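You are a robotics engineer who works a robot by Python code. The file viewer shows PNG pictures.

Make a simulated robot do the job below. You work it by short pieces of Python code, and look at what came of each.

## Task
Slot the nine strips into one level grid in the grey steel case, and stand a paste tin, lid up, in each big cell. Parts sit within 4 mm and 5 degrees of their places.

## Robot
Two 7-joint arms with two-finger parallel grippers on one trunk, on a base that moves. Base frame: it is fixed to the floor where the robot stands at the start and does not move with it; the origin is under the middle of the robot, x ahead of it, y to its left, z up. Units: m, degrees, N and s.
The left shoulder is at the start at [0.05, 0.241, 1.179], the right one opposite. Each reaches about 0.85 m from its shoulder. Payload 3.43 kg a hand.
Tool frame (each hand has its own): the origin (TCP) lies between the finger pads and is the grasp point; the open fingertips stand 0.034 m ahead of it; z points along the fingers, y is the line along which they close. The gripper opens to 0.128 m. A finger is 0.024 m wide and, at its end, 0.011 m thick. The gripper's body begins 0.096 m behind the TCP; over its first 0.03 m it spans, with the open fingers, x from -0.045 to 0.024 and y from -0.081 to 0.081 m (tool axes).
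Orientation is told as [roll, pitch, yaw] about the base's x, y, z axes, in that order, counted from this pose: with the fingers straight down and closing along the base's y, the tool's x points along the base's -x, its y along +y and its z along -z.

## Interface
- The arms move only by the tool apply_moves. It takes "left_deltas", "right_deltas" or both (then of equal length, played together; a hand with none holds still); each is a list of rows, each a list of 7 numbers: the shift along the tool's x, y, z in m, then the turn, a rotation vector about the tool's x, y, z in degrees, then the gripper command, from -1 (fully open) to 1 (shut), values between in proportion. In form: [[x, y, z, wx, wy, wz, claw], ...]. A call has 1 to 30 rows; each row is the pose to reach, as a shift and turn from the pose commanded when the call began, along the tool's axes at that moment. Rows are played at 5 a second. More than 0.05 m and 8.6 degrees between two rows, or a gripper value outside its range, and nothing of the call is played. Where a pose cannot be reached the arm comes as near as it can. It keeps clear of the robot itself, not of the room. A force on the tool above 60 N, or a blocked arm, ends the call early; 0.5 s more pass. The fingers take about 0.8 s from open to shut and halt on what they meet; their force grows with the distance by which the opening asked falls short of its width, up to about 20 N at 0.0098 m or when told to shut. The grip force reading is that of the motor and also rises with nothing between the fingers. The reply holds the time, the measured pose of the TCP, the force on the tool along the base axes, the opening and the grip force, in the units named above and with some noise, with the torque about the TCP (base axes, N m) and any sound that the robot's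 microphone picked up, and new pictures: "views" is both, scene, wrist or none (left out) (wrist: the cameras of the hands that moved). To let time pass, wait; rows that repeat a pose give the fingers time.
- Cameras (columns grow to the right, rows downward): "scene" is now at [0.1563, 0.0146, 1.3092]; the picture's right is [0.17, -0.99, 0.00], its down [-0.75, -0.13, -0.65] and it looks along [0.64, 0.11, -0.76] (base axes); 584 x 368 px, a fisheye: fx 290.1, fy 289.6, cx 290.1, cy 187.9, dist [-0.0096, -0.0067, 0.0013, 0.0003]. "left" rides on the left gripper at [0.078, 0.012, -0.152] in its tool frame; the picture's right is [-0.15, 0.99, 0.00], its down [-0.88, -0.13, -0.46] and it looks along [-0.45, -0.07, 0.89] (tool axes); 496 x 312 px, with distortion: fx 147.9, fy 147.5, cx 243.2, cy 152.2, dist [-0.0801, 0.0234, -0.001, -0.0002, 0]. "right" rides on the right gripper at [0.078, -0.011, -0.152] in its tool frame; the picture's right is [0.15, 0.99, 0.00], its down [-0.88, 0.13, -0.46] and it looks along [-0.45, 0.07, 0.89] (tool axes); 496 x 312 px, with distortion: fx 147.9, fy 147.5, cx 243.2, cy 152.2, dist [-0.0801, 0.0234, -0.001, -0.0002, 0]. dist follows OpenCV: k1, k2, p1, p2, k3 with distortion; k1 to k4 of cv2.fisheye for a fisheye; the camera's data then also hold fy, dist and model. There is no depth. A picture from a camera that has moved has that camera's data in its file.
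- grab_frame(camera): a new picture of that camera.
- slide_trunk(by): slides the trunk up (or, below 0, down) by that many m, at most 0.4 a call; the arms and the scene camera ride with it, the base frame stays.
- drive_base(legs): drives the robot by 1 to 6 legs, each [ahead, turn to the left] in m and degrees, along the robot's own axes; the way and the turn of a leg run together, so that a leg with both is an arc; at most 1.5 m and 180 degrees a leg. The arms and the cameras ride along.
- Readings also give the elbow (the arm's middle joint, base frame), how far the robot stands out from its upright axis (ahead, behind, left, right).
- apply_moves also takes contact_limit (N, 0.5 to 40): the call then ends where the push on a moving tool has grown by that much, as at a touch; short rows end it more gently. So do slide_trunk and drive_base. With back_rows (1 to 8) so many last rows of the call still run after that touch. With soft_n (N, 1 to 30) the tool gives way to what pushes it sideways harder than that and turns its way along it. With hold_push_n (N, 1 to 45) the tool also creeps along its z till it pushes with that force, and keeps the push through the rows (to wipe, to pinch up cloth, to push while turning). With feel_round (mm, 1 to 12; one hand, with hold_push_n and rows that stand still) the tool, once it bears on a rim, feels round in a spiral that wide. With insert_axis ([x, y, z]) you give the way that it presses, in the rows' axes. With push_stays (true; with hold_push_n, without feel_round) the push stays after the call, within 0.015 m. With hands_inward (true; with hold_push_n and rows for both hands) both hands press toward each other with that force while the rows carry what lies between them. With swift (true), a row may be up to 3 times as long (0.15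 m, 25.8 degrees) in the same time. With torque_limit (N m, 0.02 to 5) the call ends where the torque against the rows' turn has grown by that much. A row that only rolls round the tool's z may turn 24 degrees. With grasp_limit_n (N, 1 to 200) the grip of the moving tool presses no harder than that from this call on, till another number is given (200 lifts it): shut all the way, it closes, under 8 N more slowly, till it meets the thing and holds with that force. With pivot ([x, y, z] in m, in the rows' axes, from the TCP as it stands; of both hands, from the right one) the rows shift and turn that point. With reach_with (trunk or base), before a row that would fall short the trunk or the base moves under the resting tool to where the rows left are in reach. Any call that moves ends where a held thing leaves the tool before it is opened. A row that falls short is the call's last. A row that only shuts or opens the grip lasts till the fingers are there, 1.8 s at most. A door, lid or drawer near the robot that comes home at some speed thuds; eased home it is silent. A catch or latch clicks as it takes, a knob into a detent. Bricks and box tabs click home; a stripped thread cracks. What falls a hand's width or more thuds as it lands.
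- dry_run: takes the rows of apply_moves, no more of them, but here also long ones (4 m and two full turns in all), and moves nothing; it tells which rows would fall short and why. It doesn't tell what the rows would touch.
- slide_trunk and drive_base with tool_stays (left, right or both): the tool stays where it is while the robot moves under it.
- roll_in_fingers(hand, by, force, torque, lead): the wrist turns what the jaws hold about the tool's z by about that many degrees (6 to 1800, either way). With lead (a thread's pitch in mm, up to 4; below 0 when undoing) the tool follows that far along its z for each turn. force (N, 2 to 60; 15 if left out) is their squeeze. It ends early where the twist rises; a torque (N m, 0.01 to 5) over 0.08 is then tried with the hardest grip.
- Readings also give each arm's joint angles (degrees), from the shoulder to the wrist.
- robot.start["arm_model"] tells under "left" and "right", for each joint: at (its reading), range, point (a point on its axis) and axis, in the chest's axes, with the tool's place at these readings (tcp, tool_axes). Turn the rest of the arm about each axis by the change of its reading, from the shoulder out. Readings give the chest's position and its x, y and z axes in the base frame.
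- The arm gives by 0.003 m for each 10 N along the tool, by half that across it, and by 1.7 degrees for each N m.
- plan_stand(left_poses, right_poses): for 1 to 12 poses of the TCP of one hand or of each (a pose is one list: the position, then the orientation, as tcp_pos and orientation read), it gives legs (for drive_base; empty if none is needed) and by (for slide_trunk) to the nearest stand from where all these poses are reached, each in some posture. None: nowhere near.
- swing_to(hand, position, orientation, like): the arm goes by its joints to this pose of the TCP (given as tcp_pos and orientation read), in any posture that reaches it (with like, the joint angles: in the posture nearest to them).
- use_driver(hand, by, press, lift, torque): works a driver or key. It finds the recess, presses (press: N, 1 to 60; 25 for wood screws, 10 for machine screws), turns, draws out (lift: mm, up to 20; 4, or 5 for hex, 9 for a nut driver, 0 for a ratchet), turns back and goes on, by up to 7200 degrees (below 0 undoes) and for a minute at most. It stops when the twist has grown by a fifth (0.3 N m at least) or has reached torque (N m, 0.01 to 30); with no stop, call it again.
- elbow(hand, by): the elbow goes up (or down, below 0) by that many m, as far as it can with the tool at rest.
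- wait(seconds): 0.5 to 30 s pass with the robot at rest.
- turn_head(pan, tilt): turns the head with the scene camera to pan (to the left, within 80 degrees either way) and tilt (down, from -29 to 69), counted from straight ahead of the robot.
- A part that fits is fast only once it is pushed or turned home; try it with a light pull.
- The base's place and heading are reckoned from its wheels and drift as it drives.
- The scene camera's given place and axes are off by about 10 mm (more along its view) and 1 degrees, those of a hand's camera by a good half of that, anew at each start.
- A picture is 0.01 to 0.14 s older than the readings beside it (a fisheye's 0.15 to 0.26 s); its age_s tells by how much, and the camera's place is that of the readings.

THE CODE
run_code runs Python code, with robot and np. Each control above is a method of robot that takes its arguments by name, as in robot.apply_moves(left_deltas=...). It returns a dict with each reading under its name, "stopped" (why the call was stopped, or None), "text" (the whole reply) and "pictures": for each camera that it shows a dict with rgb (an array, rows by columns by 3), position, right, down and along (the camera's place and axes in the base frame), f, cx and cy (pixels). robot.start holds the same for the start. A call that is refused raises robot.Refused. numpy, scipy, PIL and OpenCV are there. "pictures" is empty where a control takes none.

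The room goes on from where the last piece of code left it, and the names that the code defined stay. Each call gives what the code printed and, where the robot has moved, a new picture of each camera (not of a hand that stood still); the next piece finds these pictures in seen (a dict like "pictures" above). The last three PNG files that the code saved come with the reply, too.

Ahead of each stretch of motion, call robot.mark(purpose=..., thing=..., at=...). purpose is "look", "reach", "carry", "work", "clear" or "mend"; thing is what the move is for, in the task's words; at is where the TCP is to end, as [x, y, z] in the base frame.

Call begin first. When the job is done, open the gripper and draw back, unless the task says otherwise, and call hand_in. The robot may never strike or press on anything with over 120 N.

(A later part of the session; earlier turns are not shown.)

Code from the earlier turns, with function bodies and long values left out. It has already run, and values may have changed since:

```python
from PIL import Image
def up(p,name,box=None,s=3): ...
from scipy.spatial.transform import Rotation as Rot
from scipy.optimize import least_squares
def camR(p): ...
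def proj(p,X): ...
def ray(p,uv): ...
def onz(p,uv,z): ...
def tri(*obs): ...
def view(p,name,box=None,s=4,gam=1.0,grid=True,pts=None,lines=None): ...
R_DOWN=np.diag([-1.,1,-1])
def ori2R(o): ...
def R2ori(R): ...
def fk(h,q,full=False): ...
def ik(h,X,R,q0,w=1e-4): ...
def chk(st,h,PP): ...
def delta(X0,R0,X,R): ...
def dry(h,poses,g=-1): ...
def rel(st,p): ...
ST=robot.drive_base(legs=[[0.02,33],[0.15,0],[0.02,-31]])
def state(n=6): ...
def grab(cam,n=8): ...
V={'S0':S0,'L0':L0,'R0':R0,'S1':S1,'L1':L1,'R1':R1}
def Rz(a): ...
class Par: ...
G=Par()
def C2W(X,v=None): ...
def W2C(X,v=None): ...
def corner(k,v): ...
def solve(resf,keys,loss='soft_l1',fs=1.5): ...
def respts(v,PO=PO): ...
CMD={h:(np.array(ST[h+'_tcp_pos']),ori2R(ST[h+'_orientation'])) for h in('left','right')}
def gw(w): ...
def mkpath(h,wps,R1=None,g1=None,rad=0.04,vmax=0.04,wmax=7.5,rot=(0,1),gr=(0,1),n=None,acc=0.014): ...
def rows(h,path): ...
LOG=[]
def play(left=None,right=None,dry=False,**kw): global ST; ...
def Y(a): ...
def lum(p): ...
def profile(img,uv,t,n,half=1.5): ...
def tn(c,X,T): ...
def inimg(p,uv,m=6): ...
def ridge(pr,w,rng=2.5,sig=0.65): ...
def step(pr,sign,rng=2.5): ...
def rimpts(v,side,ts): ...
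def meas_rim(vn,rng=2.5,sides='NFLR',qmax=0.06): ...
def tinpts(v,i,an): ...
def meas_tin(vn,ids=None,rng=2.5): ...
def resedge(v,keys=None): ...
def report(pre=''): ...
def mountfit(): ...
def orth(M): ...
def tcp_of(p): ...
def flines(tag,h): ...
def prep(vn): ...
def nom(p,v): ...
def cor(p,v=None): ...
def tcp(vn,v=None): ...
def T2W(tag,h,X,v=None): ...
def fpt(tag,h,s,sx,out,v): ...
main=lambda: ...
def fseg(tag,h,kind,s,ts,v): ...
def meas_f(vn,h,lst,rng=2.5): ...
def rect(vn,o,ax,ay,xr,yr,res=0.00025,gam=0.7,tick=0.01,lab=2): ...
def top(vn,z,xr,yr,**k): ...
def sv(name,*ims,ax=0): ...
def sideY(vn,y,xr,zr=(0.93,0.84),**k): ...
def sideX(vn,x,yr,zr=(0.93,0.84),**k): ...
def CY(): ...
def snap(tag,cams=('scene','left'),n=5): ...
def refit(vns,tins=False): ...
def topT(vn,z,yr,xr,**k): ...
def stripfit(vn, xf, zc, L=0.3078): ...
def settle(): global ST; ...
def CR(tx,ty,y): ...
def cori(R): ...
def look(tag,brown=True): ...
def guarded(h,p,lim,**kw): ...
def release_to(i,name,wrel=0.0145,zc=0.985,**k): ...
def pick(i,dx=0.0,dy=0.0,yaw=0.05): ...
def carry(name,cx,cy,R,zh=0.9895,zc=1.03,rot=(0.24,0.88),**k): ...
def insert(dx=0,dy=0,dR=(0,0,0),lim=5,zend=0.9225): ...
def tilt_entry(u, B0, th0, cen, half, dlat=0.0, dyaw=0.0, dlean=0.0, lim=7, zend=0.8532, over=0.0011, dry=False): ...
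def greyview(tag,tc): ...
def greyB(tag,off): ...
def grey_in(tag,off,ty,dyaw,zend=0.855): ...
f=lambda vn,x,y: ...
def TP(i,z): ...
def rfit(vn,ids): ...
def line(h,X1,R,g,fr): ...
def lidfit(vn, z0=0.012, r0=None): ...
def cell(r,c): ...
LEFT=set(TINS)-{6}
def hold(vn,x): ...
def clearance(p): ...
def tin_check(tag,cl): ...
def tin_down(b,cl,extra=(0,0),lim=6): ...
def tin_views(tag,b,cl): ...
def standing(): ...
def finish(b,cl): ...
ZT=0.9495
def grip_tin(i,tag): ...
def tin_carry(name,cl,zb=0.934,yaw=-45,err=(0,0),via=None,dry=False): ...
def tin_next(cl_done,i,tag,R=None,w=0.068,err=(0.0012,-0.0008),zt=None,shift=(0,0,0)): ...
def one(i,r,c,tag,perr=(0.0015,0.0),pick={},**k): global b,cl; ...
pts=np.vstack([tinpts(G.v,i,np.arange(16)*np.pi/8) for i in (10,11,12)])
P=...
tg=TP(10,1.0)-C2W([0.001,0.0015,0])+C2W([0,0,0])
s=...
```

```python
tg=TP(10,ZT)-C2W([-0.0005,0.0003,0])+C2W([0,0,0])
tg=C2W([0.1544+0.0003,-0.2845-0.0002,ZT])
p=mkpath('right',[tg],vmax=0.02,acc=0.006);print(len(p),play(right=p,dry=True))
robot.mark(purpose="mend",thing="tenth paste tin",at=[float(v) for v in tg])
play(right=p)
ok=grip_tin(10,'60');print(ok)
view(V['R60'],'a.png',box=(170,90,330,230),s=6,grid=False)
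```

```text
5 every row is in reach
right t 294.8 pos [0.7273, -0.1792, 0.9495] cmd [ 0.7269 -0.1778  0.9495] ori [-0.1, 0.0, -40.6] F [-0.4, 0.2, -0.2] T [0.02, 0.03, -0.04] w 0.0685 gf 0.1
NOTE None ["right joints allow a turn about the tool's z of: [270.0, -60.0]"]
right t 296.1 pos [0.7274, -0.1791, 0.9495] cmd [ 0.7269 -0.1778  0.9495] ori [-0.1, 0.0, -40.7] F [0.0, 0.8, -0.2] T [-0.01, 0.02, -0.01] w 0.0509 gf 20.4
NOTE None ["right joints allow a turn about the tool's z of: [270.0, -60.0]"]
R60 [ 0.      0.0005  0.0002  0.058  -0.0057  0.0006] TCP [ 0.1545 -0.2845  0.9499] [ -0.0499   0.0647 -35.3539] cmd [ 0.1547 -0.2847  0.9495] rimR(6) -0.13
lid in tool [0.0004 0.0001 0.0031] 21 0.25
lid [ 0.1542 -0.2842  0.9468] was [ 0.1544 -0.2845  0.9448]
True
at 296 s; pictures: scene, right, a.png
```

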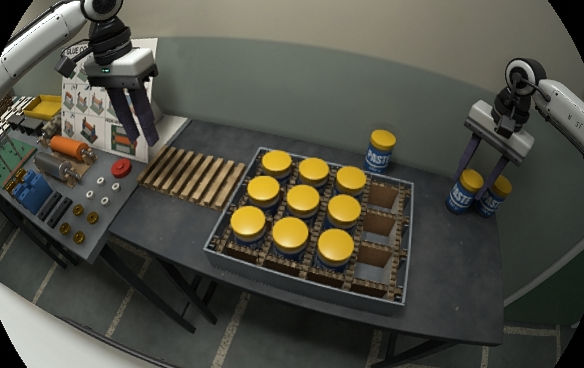

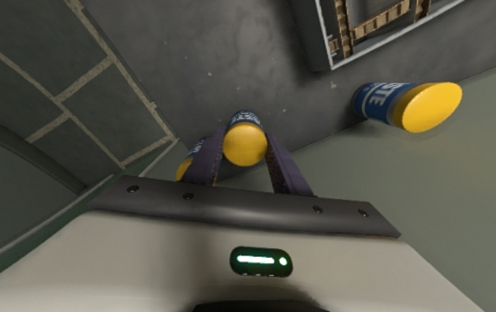

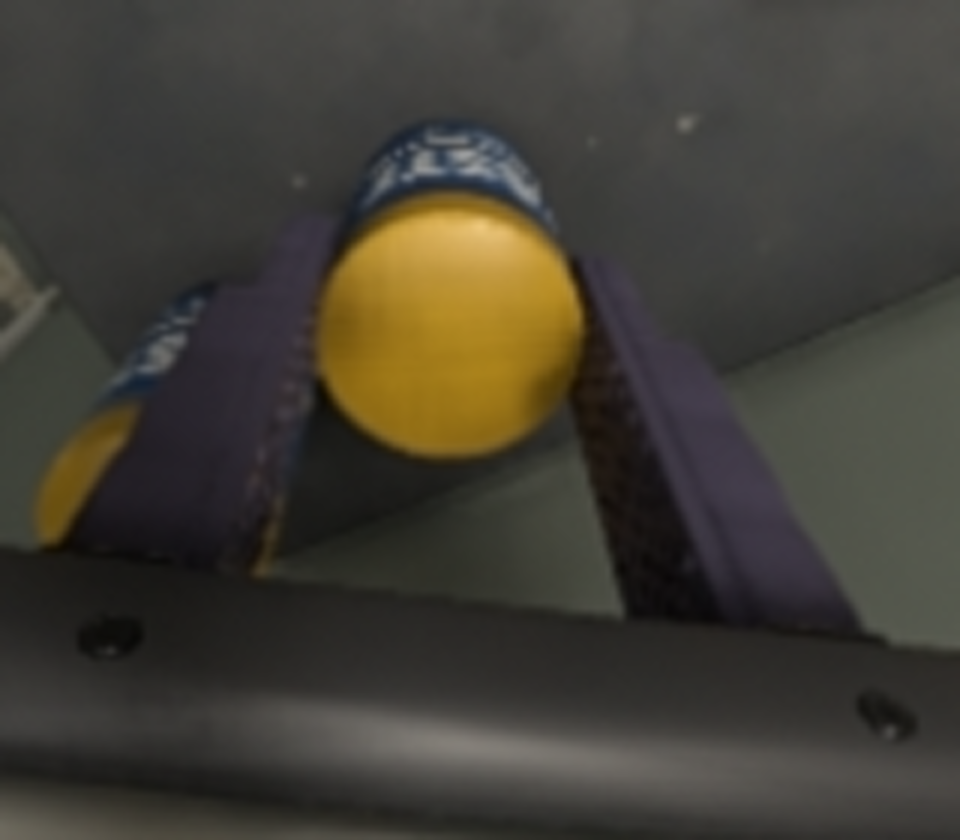

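```python
e=W2C(tcp('R60')[0])-W2C(CMD['right'][0]);err=(0.8*e[0],0.8*e[1]+0.0003);print(err)
cl=cell(2,3)
if tin_carry("tenth paste tin",cl,err=err):
    b=tin_check('61',cl);tin_views('61',b,cl)
    print(finish(b,cl))
```

```text
(np.float64(-0.0001778553067623312), np.float64(0.0004329594746204421))
18 clear of tins 0.015, of the rim 0.013 every row is in reach
right t 298.7 pos [0.6445, -0.0989, 1.03] cmd [0.5225 0.0236 1.0176] ori [0.3, 0.0, -44.4] F [-0.5, -0.5, 1.0] T [0.03, 0.0, 0.0] w 0.0002 gf 11.5
NOTE stopped in row 11 (right hand): the held thing left the tool; the commanded pose is now the measured one ["right joints allow a turn about the tool's z of: [250.0, -90.0]", 'stopped in row 11 (right hand): the held thing left the tool; the commanded pose is now the measured one']
at 299 s; pictures: scene, right
```

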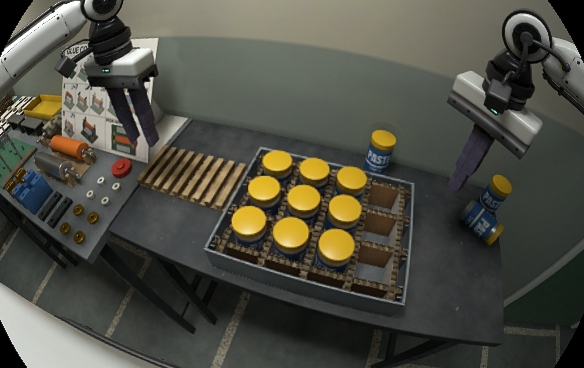

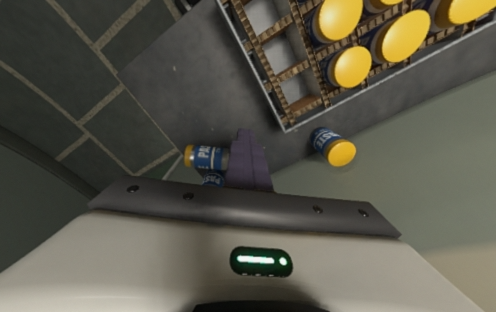

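```python
LEFT.add(10)
snap('61x',('scene','right'))
view(V['S61x'],'a.png',box=(420,130,540,290),s=6,gam=0.7)
view(V['R61x'],'b.png',box=(140,100,300,210),s=6,gam=0.7)
print(ST['text'])
```

```text
time: 298.7
left_tcp_pos: [0.6312, 0.4558, 1.0304]
left_orientation: [-0.1, 0.0, -5.4]
left_force: [1.1, -0.6, 0.1]
left_wrist_torque: [0.02, 0.01, -0.02]
left_gripper_width: 0.039
left_grip_force: 0.0
left_joint angles: [103.8, 60.3, -93.7, 93.9, 97.6, -97.7, 27.1]
left_elbow: [0.3713, 0.6002, 1.2213]
right_tcp_pos: [0.6445, -0.0989, 1.03]
right_orientation: [0.3, 0.0, -44.4]
right_force: [-0.5, -0.5, 1.0]
right_wrist_torque: [0.03, 0.0, 0.0]
right_gripper_width: 0.0002
right_grip_force: 11.5
right_joint angles: [101.3, 43.1, -90.3, 97.8, -81.0, 96.0, -79.2]
right_elbow: [0.4633, -0.3349, 1.2315]
right joints allow a turn about the tool's z of: [250.0, -90.0]
trunk travel left (down, up): [-0.355, 0.046]
robot x, y, heading: [0.1675, 0.0962, 1.6]
stands out: [0.536, 0.28, 0.562, 0.501]
chest position: [0.1662, 0.0937, 1.1837]
chest axes: [[0.9997, 0.0258, -0.0003], [-0.0258, 0.9997, 0.0009], [0.0003, -0.0009, 1.0]]
head pan, tilt: [9.6, 49.2]
stopped in row 11 (right hand): the held thing left the tool; the commanded pose is now the measured one
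at 299 s; pictures: a.png, b.png
```

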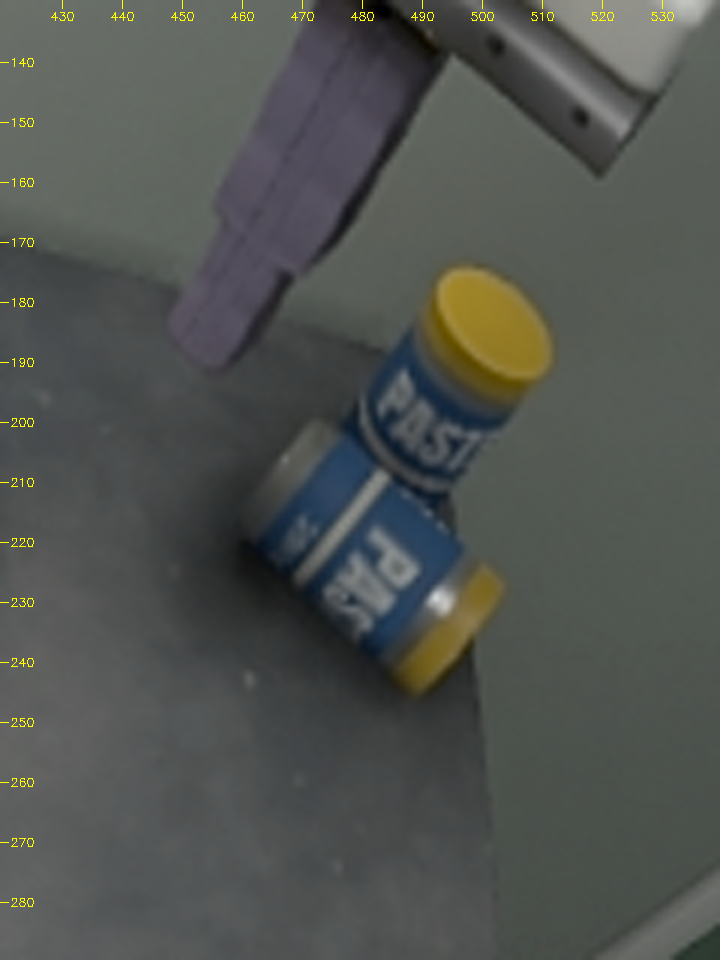

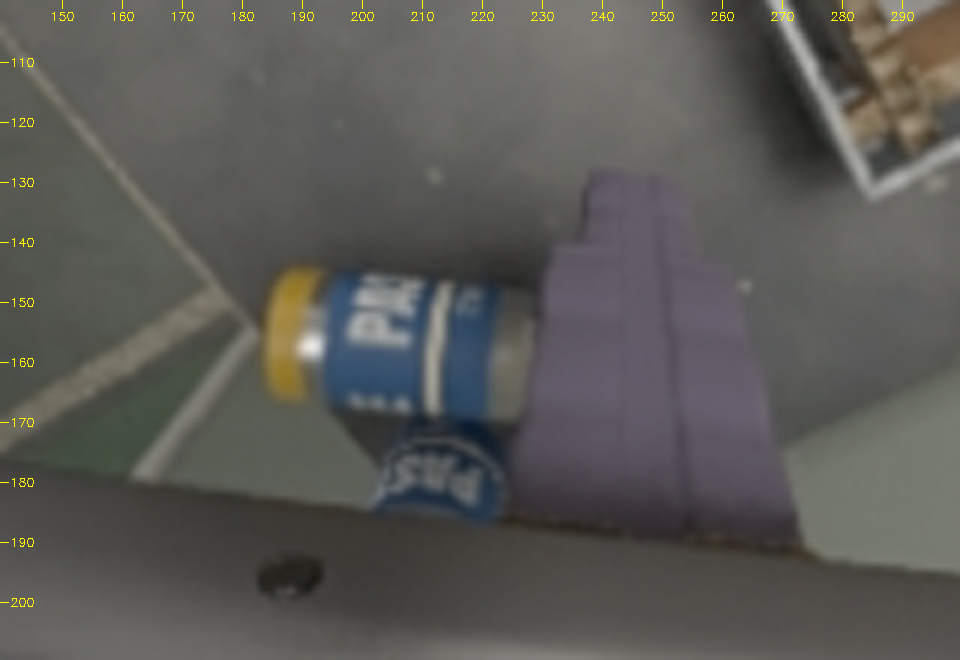

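```python
snap('61y',('scene','right'))
for a,b_ in (('S61x','S61y'),('R61x','R61y')):
    d=np.abs(V[a]['rgbf']-V[b_]['rgbf']).max(2);print(a,d.max(),np.percentile(d,99.9))
print({k:np.round(v,4) for k,v in G.v.items() if k[0]!='n'})
```

```text
S61x 2.3999996 1.7999954
R61x 9.199997 8.399994
{'scene': array([-0.0048,  0.0063, -0.0028, -0.5295, -0.145 , -1.285 ]), 'left': array([ 0.0007, -0.0037, -0.0068,  0.3104,  0.1482, -0.2096]), 'right': array([-0.0021,  0.0061,  0.0014,  0.051 , -0.0506,  0.0564]), 'base0': array([ 0.001 ,  0.0012, -0.1751]), 'case': array([ 0.5992,  0.1199, -5.3003,  0.2465,  0.3147,  0.9159]), 'tinz': array([0.9448]), 't0': array([ 0.4938, -0.0783]), 't1': array([ 0.4886, -0.1581]), 't2': array([ 0.4811, -0.2338]), 't3': array([ 0.5797, -0.0907]), 't4': array([ 0.5721, -0.1663]), 't5': array([ 0.5646, -0.242 ]), 't6': array([ 0.6633, -0.0988]), 't7': array([ 0.656 , -0.1857]), 't9': array([ 0.7467, -0.107 ]), 't10': array([ 0.7266, -0.1776]), 't11': array([ 0.7318, -0.2583]), 't12': array([0.7966, 0.018 ]), 'tinr': array([0.0264]), 'fing': array([0.0116, 0.0011, 0.011 , 0.034 ])}
at 299 s; pictures: none, as the robot has not moved
```

```python
refit(['S61y','R61y'])
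sv('a.png',top('S61y',0.878,(0.0,0.26),(-0.2,-0.46),res=.0004),top('R61y',0.878,(0.0,0.26),(-0.2,-0.46),res=.0004),ax=1)
sv('b.png',top('S61y',0.852,(-0.2,0.28),(-0.1,-0.5),res=.0008),top('R61y',0.852,(-0.2,0.28),(-0.1,-0.5),res=.0008),ax=1)
print(W2C(TP(11,0)),W2C(cor(V['S61y'])['position']),W2C(cor(V['R61y'])['position']))
```

```text
S61y [-0.0004  0.0004  0.0001  0.0632  0.0024  0.0618] rimN(24) 0.10 rimF(10) -0.21 rimL(6) -0.08 rimR(15) -0.01
R61y [ 0.      0.0001  0.      0.0084 -0.0006 -0.0016] rimR(10) 0.01
[ 0.167  -0.3644  0.    ] [-0.2831 -0.0305  1.3122] [ 0.0015 -0.1792  1.1833]
at 299 s; pictures: a.png, b.png
```

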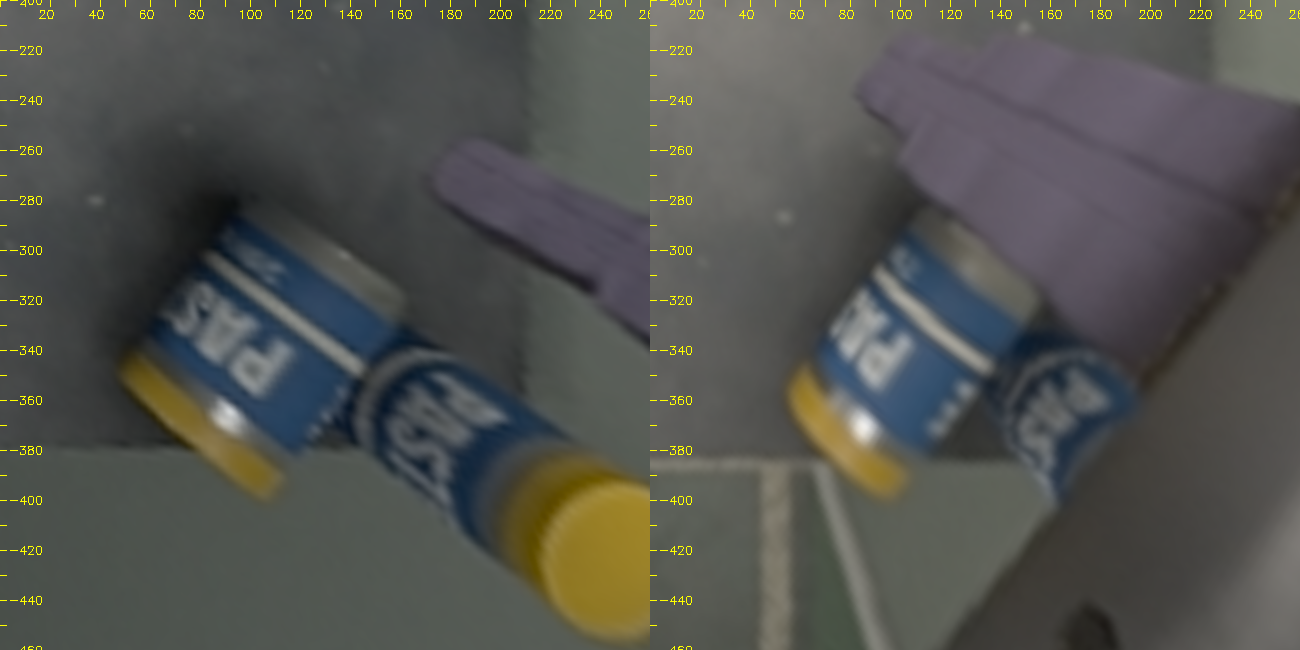

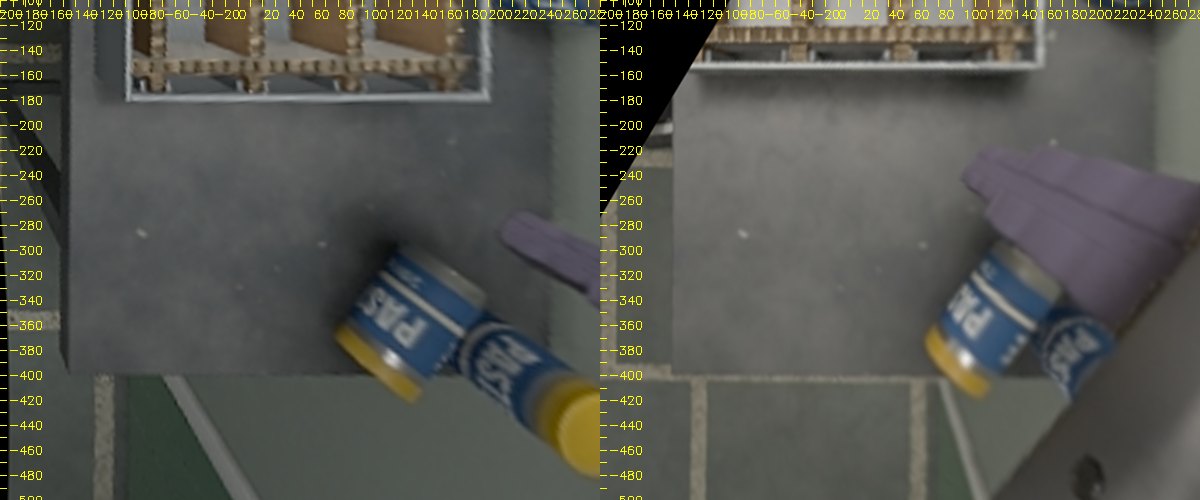

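```python
ZA=0.852+0.0262
def lying(q,s,a,r=0.0262):
    u=np.array([np.cos(np.radians(q[2])),np.sin(np.radians(q[2])),0]);n=np.array([-u[1],u[0],0]);s=np.atleast_1d(s)[:,None];a=np.atleast_1d(a)[:,None]
    return C2W(np.array([q[0],q[1],ZA])+s*u+r*(np.cos(a)*n+np.sin(a)*np.array([0,0,1.])))
def show_lying(q,vs,name,boxes,s=8):
    ims=[]
    for vn,box in zip(vs,boxes):
        c=cor(V[vn]);an=np.linspace(0,2*np.pi,24,endpoint=False)
        pts=np.vstack([lying(q,0*an+ss,an,r) for ss,r in((0,.0264),(-0.093,.0255))]+[tinpts(G.v,11,an)])
        view(c,'tmp.png',box=box,s=s,gam=0.7,pts=pts);ims.append(np.array(Image.open('tmp.png')))
    sv(name,*ims,ax=1)
q=np.array([0.078,-0.375,-123.])
show_lying(q,['S61y','R61y'],'a.png',[(450,165,520,255),(170,110,245,200)])
view(V['R61y'],'b.png',s=2,gam=0.6,grid=False)
view(robot.start['pictures']['scene'],'c.png',s=2,gam=0.7,grid=False)
```

```text
at 299 s; pictures: a.png, b.png, c.png
```

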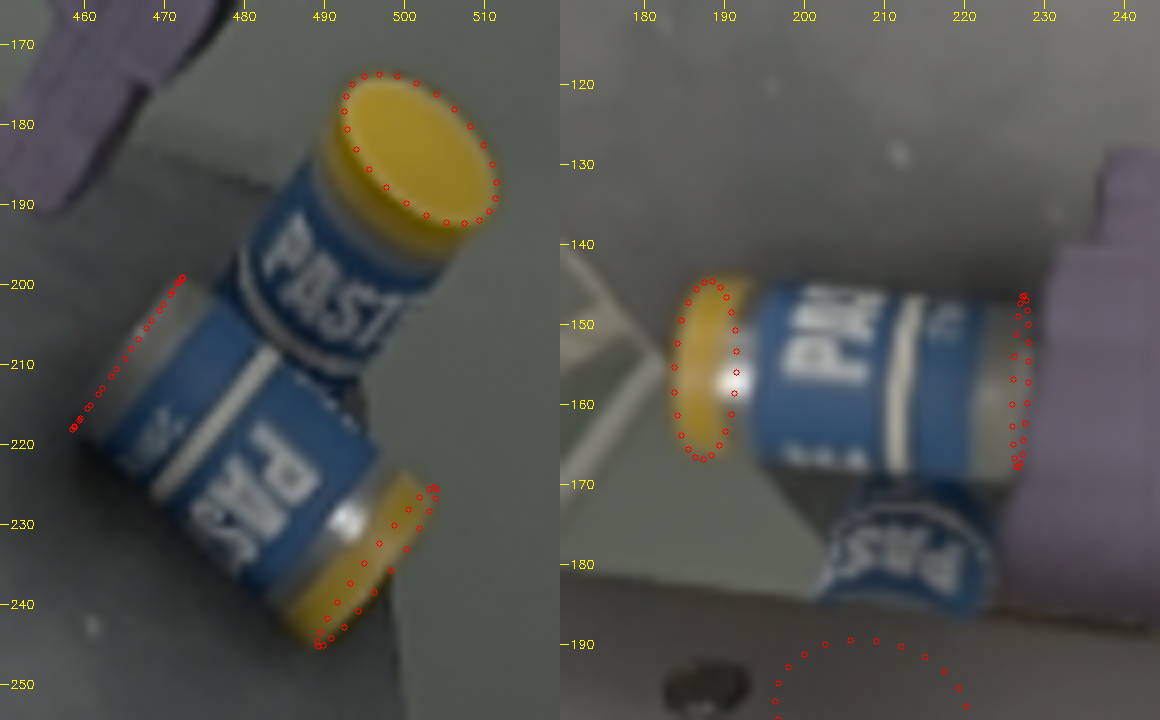

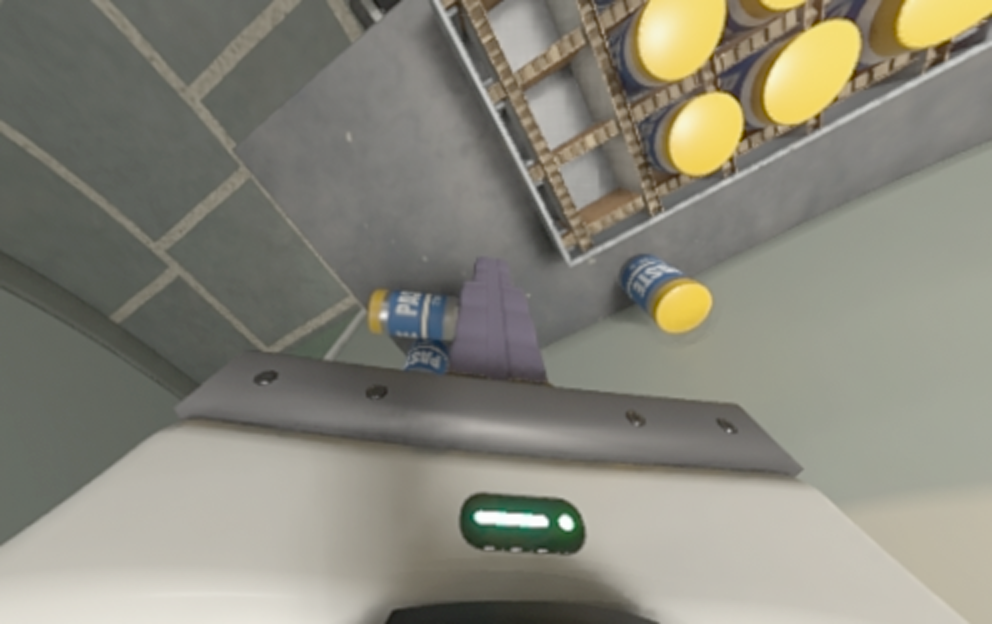

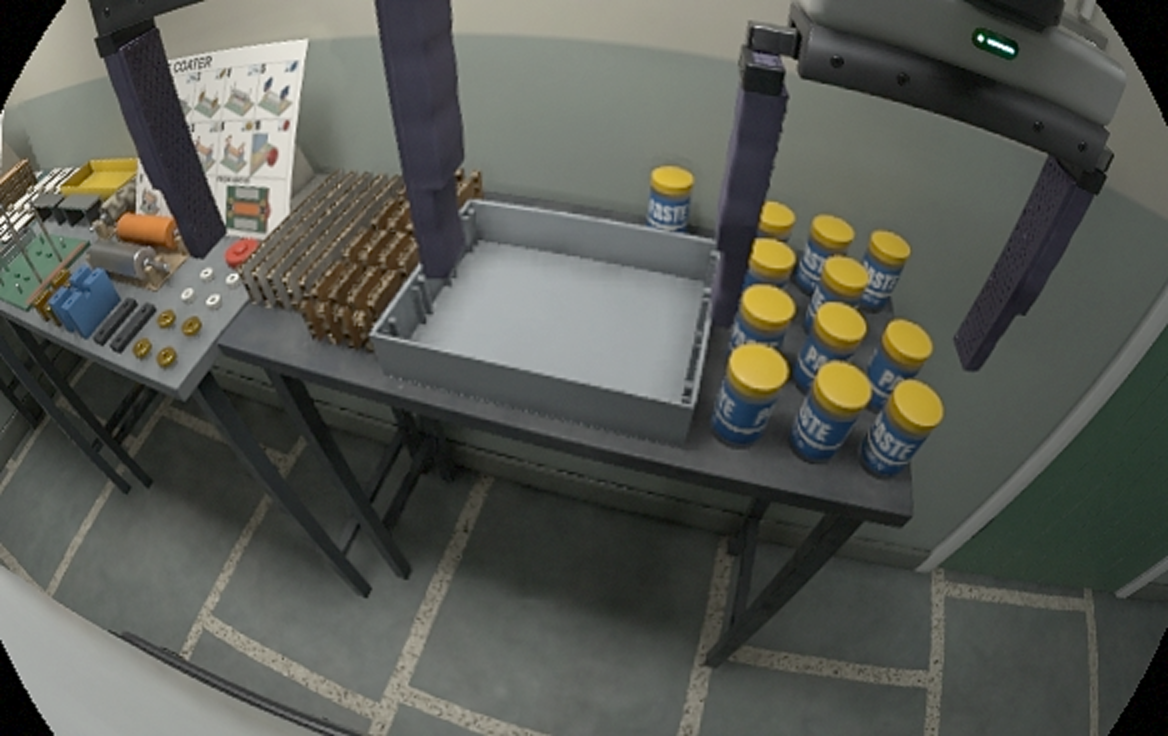

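```python
def sil(q,c,s,r):
    u=np.array([np.cos(np.radians(q[2])),np.sin(np.radians(q[2])),0]);n=np.array([-u[1],u[0],0])
    d=W2C(c['position'])-np.array([q[0],q[1],ZA]);a0=np.arctan2(d[2],d@n);D=np.hypot(d[2],d@n);da=np.arccos(r/D)
    return a0-da,a0+da,a0
def fit_lying(q,vs):
    for it in range(3):
        OB=[]
        for vn in vs:
            c=cor(V[vn]);im=V[vn]['rgbf'];yl=im[...,0]-im[...,2];bl=im[...,2]-im[...,0]
            a1,a2,a0=sil(q,c,0,0.0255)
            for a in (a1,a2):
                for s,r,ch in [(-0.003,.0264,yl),(-0.006,.0264,yl)]+[(s,.0255,bl) for s in np.arange(-0.026,-0.076,-0.006)]:
                    X=lying(q,[s],[a],r)[0];uv,t,n=tn(c,X,lying(q,[s+1],[a],r)[0]-X);cu=proj(c,lying(q,[s],[a],0))[0]
                    if n@(uv-cu)<0:n=-n
                    e=step(profile(ch,uv,t,n,1),-1,2.5)
                    if e and e[1]>8: OB.append((c,s,a,r,uv+n*e[0],n))
            for a in a0+np.radians(np.arange(-60,61,15)):
                X=lying(q,[0],[a],.0264)[0];uv,t,n=tn(c,X,(lying(q,[0],[a+1e-3],.0264)[0]-X)/2.64e-5);cu=proj(c,lying(q,[-0.01],[a],.0264))[0]
                if n@(uv-cu)<0:n=-n
                e=step(profile(yl,uv,t,n,1),-1,2.5)
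                if e and e[1]>8: OB.append((c,0,a,.0264,uv+n*e[0],n))
        f=lambda q:np.array([(proj(c,lying(q,[s],[a],r))[0]-U)@n for c,s,a,r,U,n in OB])/0.3
        S=least_squares(f,q,loss='soft_l1',x_scale=[.001,.001,1]);q=S.x
    print(vs,q,len(OB),np.median(np.abs(S.fun))*.3);return q
for vs in (['S61y'],['R61y'],['S61y','R61y']): ql=fit_lying(q,vs)
show_lying(ql,['S61y','R61y'],'a.png',[(450,165,520,255),(170,110,245,200)])
u=np.array([np.cos(np.radians(ql[2])),np.sin(np.radians(ql[2])),0]);n_=np.array([-u[1],u[0],0])
d=W2C(TP(11,0))-np.r_[ql[:2],0];print('t11 along, across',d@u,d@n_)
```

```text
['S61y'] [   0.0745   -0.3729 -127.4462] 20 0.20242627631379484
['R61y'] [   0.0772   -0.3737 -122.2665] 18 0.29400159481307925
['S61y', 'R61y'] [   0.0761   -0.3734 -125.0726] 39 0.2257237792413912
t11 along, across -0.059558346532288246 0.06925898200527487
at 299 s; pictures: tmp.png, a.png
```

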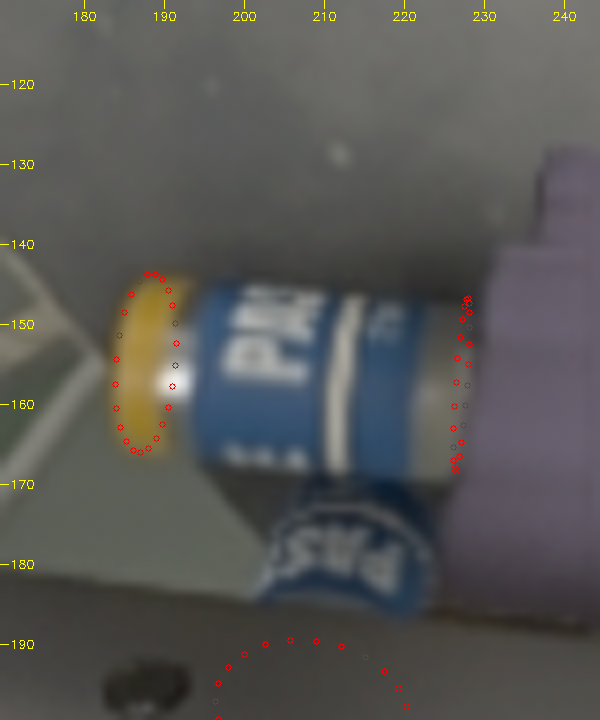

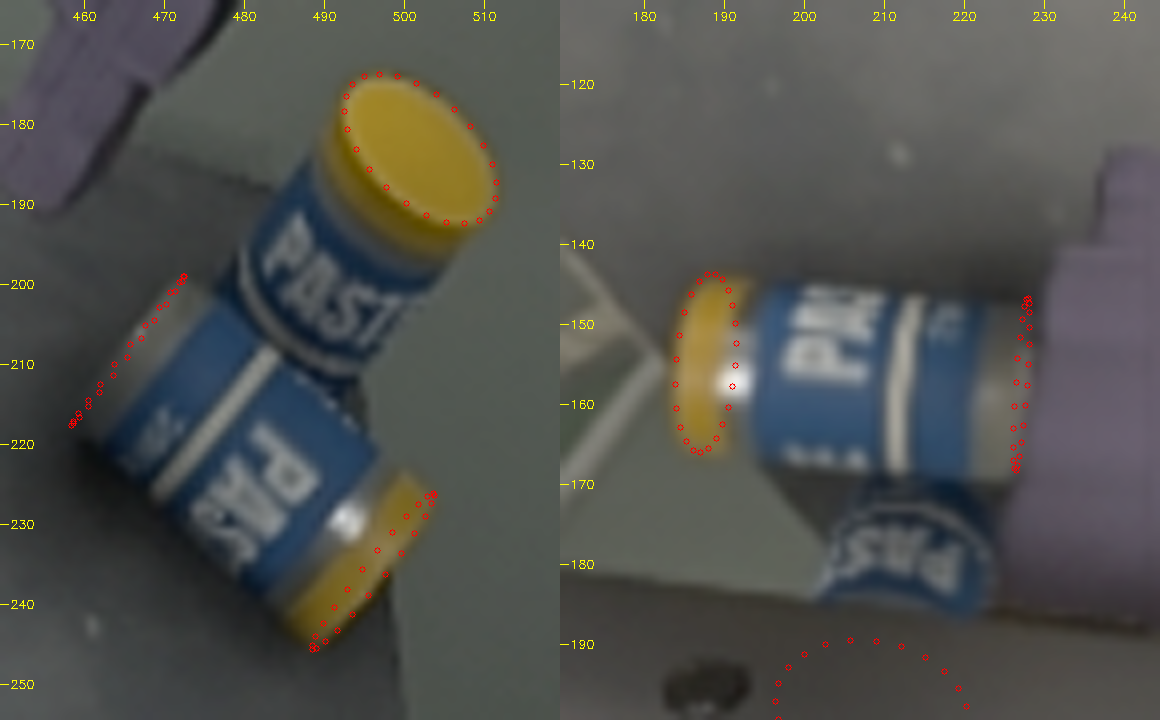

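```python
ql=np.array([0.0765,-0.3735,-124.5]);TH=15
def CRb(beta,yaw): return Rz(CY()+yaw)@Rot.from_euler('y',beta,degrees=True).as_matrix()@R_DOWN
def lying_grasp(q,back=0):
    u=np.array([np.cos(np.radians(q[2])),np.sin(np.radians(q[2])),0]);d=np.cos(np.radians(TH))*u+np.array([0,0,np.sin(np.radians(TH))])
    return C2W(np.array([q[0],q[1],ZA])-0.006*u+(0.013+back)*d),CRb(90-TH,q[2])
Xp,Rp=lying_grasp(ql,0.055);Xg,_=lying_grasp(ql)
print(W2C(CMD['right'][0]),W2C(Xp),W2C(Xg),Rp)
p=mkpath('right',[C2W([0.015,-0.45,0.99]),Xp],Rp,gw(0.070),rad=0.07,rot=(0,0.85),gr=(0.05,0.5),vmax=0.035,acc=0.008)
print(len(p),play(right=p,dry=True))
for X,R,g in p: print(np.round(W2C(X),3),np.round(W2C(X+0.034*R[:,2]),3),np.round(W2C(X-0.25*R[:,2]),3))
chain=p[3::4]+[p[-1],(Xg,Rp,0)]
for be in (60,45,30,15,0,-15):
    chain.append((C2W([0.07,-0.36+0.12*(75-be)/90,0.885+0.07*np.sin(np.radians(75-be))]),CRb(be,-124.5),1))
chain+=[(C2W([0.07,-0.24,1.035]),CRb(-15,-124.5),1),(C2W([-0.0678,-0.102,1.035]),CRb(-15,-135),1),(C2W([-0.0678,-0.102,0.954]),CRb(-15,-135),1)]
print(play(right=chain,dry=True))
```

```text
[ 0.0653 -0.2137  1.03  ] [ 0.0427 -0.4227  0.8958] [ 0.0728 -0.3789  0.8816] [[ 0.1657  0.7683  0.6183]
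 [ 0.1988 -0.6401  0.7421]
 [ 0.9659  0.     -0.2588]]
20 every row is in reach
[ 0.065 -0.217  1.029] [ 0.065 -0.216  0.995] [ 0.064 -0.223  1.279]
[ 0.062 -0.228  1.028] [ 0.062 -0.225  0.994] [ 0.064 -0.248  1.277]
[ 0.059 -0.244  1.025] [ 0.059 -0.238  0.991] [ 0.061 -0.286  1.271]
[ 0.055 -0.262  1.022] [ 0.055 -0.253  0.989] [ 0.056 -0.327  1.263]
[ 0.051 -0.279  1.019] [ 0.052 -0.267  0.987] [ 0.049 -0.367  1.253]
[ 0.048 -0.296  1.016] [ 0.049 -0.281  0.985] [ 0.04  -0.405  1.241]
[ 0.044 -0.314  1.013] [ 0.046 -0.296  0.984] [ 0.03  -0.443  1.227]
[ 0.04  -0.331  1.01 ] [ 0.043 -0.311  0.983] [ 0.017 -0.478  1.211]
[ 0.037 -0.348  1.007] [ 0.041 -0.326  0.982] [ 0.003 -0.511  1.194]
[ 0.033 -0.366  1.004] [ 0.039 -0.342  0.981] [-0.012 -0.542  1.175]
[ 0.029 -0.383  1.001] [ 0.037 -0.358  0.98 ] [-0.029 -0.571  1.156]
[ 0.026 -0.4    0.997] [ 0.036 -0.374  0.978] [-0.047 -0.596  1.134]
[ 0.024 -0.416  0.989] [ 0.036 -0.389  0.973] [-0.064 -0.618  1.109]
[ 0.023 -0.429  0.976] [ 0.037 -0.401  0.962] [-0.08  -0.632  1.078]
[ 0.026 -0.435  0.959] [ 0.042 -0.407  0.948] [-0.093 -0.638  1.044]
[ 0.029 -0.435  0.942] [ 0.048 -0.408  0.933] [-0.105 -0.634  1.009]
[ 0.034 -0.431  0.925] [ 0.053 -0.404  0.916] [-0.103 -0.63   0.99 ]
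[ 0.039 -0.427  0.909] [ 0.057 -0.399  0.9  ] [-0.098 -0.626  0.974]
[ 0.042 -0.424  0.899] [ 0.06  -0.397  0.89 ] [-0.095 -0.623  0.964]
[ 0.043 -0.423  0.896] [ 0.061 -0.396  0.887] [-0.094 -0.622  0.961]
every row is in reach
at 299 s; pictures: scene
```

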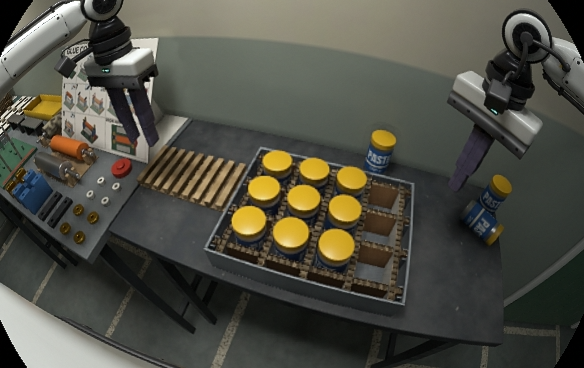

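```python
robot.mark(purpose="mend",thing="tenth paste tin, lying on its side",at=[float(v) for v in Xg])
play(right=p)
print(ST['right_joint angles'],ST['right_elbow'],ST['chest position'])
snap('62',('scene','right'))
refit(['S62']);t,R=rfit('R62',[11,12])
show_lying(ql,['S62','R62'],'a.png',[(450,165,540,275),(200,80,290,190)],s=7)
```

```text
right t 303.0 pos [0.6034, -0.3043, 0.8989] cmd [ 0.6026 -0.3049  0.8958] ori [0.9, 74.7, -128.7] F [0.0, -0.6, -0.7] T [-0.01, 0.0, 0.01] w 0.0701 gf 0.1
NOTE None ["right joints allow a turn about the tool's z of: [300.0, -30.0]"]
[77.4, 89.9, -122.2, 87.9, 19.1, 52.4, -135.5] [0.2454, -0.4554, 1.1691] [0.1659, 0.0941, 1.1853]
S62 [ 0.0002 -0.0001 -0.     -0.024  -0.0081 -0.013 ] rimN(24) 0.01 rimF(13) 0.11 rimL(5) 0.10 rimR(20) -0.01
R62 [ 0.0003 -0.0002  0.0001  0.1148  0.0025 -0.0812] TCP [ 0.0432 -0.4221  0.8982] [ 71.7616 -33.0188 -99.9514] cmd [ 0.0427 -0.4227  0.8958] rimF(14) -0.37 rimL(3) -0.62 rimR(17) -0.04 tin11(16) -0.12 tin12(15) -0.29
at 303 s; pictures: scene, right, tmp.png, a.png
```

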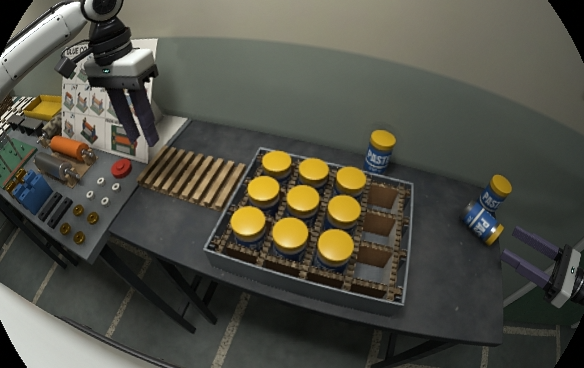

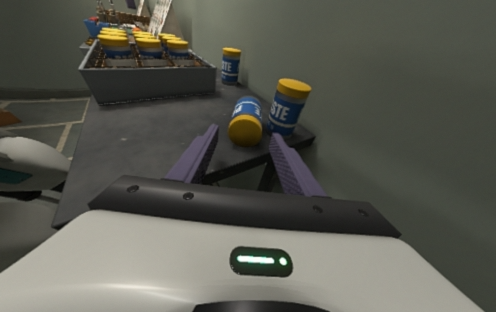

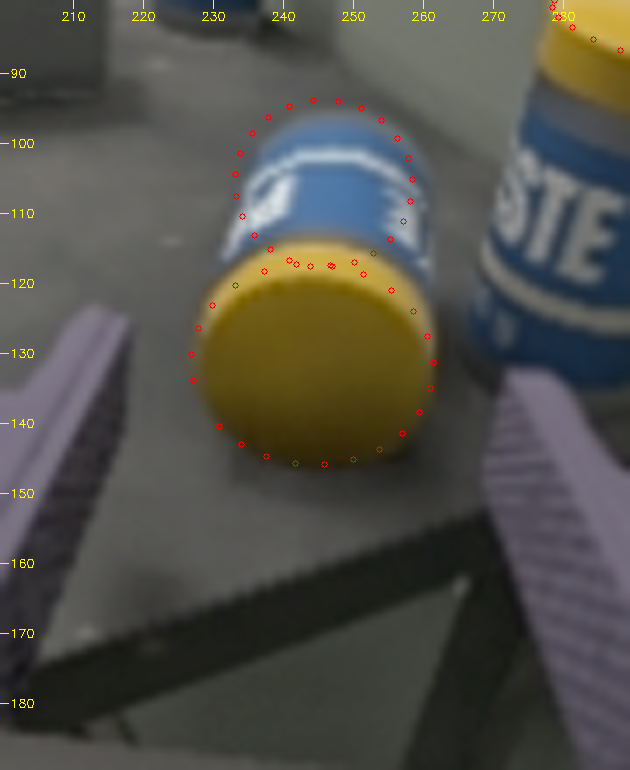

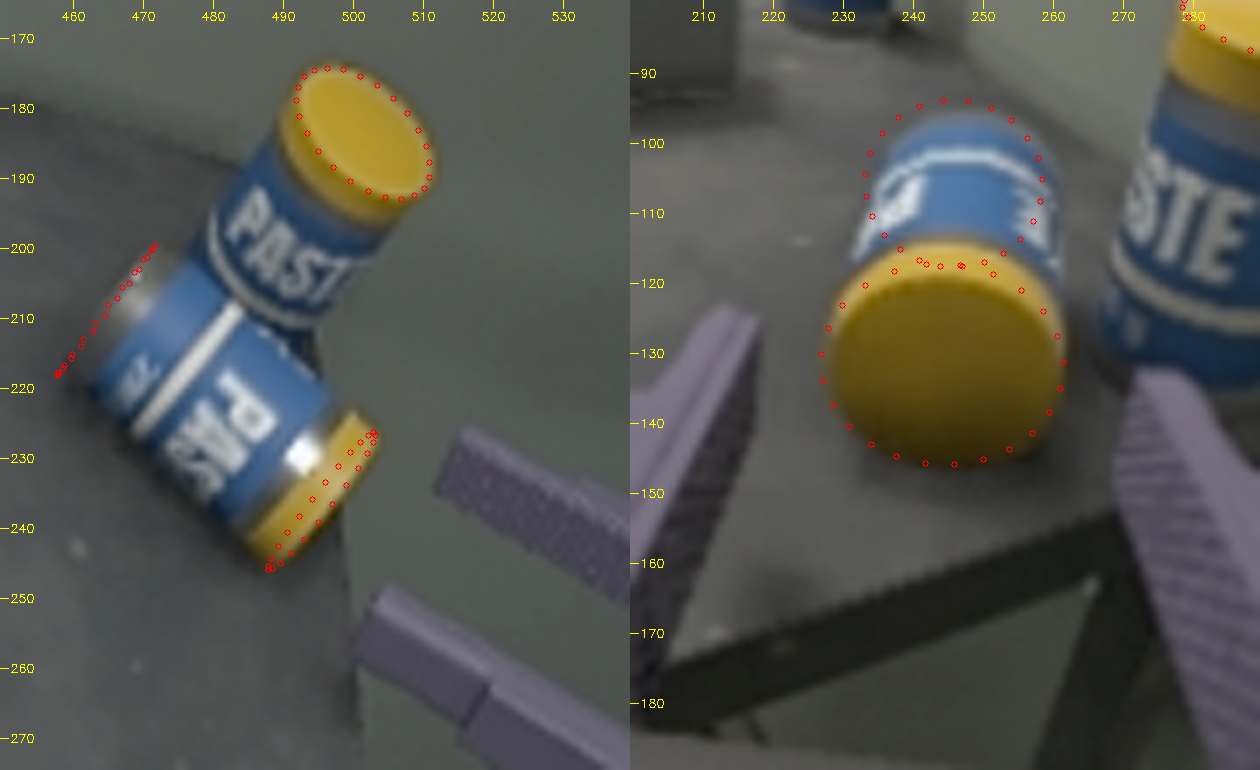

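```python
for vs in (['S62'],['R62'],['S61y','R61y','S62','R62']): q2=fit_lying(np.array([0.0765,-0.3735,-126.5]),vs)
show_lying(q2,['S62','R62'],'a.png',[(450,165,540,275),(200,80,290,190)],s=7)
t,R=tcp('R62');Rc=Rz(-CY())@R;print(Rc,np.degrees(np.arctan2(-Rc[1,2],-Rc[0,2])),np.degrees(np.arcsin(-Rc[2,2])))
print(R.T@(lying(q2,[0],[0],0)[0]-t))
```

```text
['S62'] [   0.0762   -0.3749 -127.5992] 23 0.19356012672543074
['R62'] [   0.0732   -0.3789 -126.7166] 17 0.2133141627897806
['S61y', 'R61y', 'S62', 'R62'] [   0.076    -0.3744 -127.1736] 81 0.2788884012297246
[[ 0.1449  0.8259  0.5449]
 [ 0.2188 -0.5638  0.7964]
 [ 0.9649  0.0038 -0.2624]] -124.38183579552303 15.213957312380616
[-0.0041  0.0001  0.0611]
at 303 s; pictures: tmp.png, a.png
```

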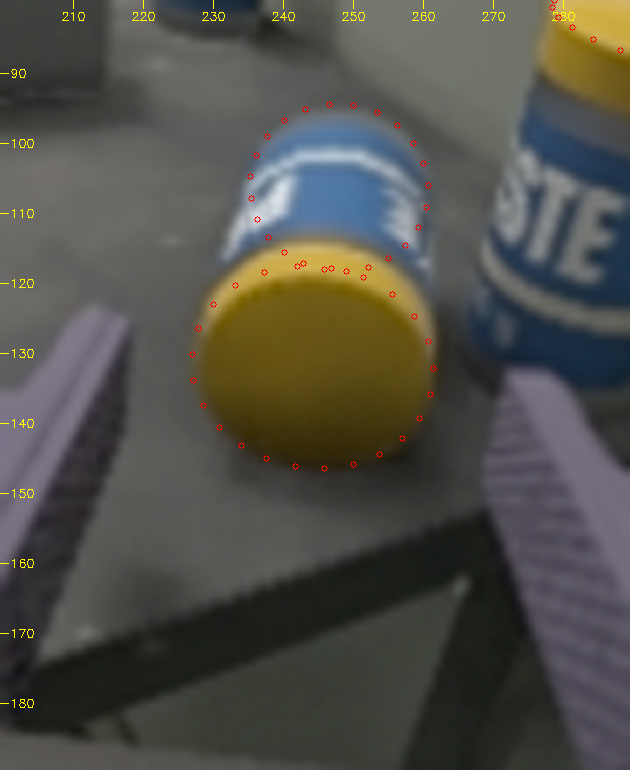

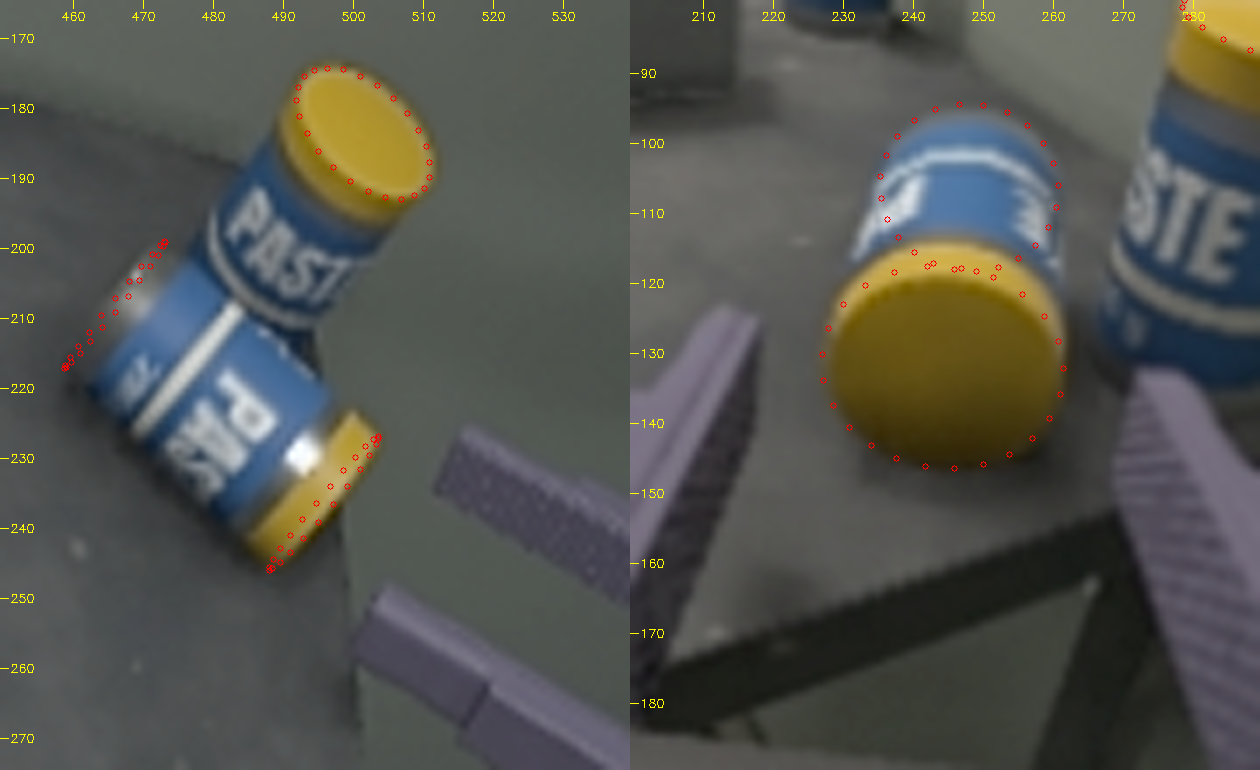

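```python
ql=np.array([0.0757,-0.3749,-127.2])
Xg,Rg=lying_grasp(ql);Xg=Xg-(C2W([0.0005,0.0006,0.003])-C2W([0,0,0]))
p=mkpath('right',[Xg],Rg,rot=(0,0.5),vmax=0.018,acc=0.005);print(len(p),play(right=p,dry=True))
play(right=p)
if not ST['stopped'] and np.linalg.norm(ST['right_force'])<3:
    play(right=[(*CMD['right'],1.0)]);LEFT.discard(10)
snap('63',('scene','right'));refit(['S63']);t,R=rfit('R63',[11,12])
show_lying(ql,['S63','R63'],'a.png',[(450,165,540,275),(200,85,290,195)],s=7)
```

```text
6 every row is in reach
right t 304.7 pos [0.6366, -0.266, 0.8801] cmd [ 0.6349 -0.2657  0.8786] ori [0.7, 74.7, -131.4] F [0.5, 0.2, -0.4] T [0.04, 0.01, -0.01] w 0.0701 gf 0.0
NOTE None ["right joints allow a turn about the tool's z of: [320.0, -30.0]"]
right t 305.8 pos [0.6368, -0.2661, 0.8801] cmd [ 0.6349 -0.2657  0.8786] ori [0.9, 74.7, -131.4] F [0.6, -0.1, 0.3] T [0.01, -0.02, -0.03] w 0.0514 gf 19.6
NOTE None ["right joints allow a turn about the tool's z of: [320.0, -30.0]"]
S63 [ 0.0001 -0.0001 -0.0001 -0.0251 -0.0054 -0.0205] rimN(24) 0.01 rimF(12) 0.01 rimL(6) 0.09 rimR(20) -0.01
R63 [ 0.0002 -0.0001 -0.      0.0561  0.0141 -0.0663] TCP [ 0.0726 -0.3805  0.88  ] [  71.186   -35.5257 -101.0227] cmd [ 0.0712 -0.3807  0.8786] rimF(14) -0.30 rimR(22) -0.03 tin11(16) -0.21 tin12(15) -0.35
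at 306 s; pictures: scene, right, tmp.png, a.png
```

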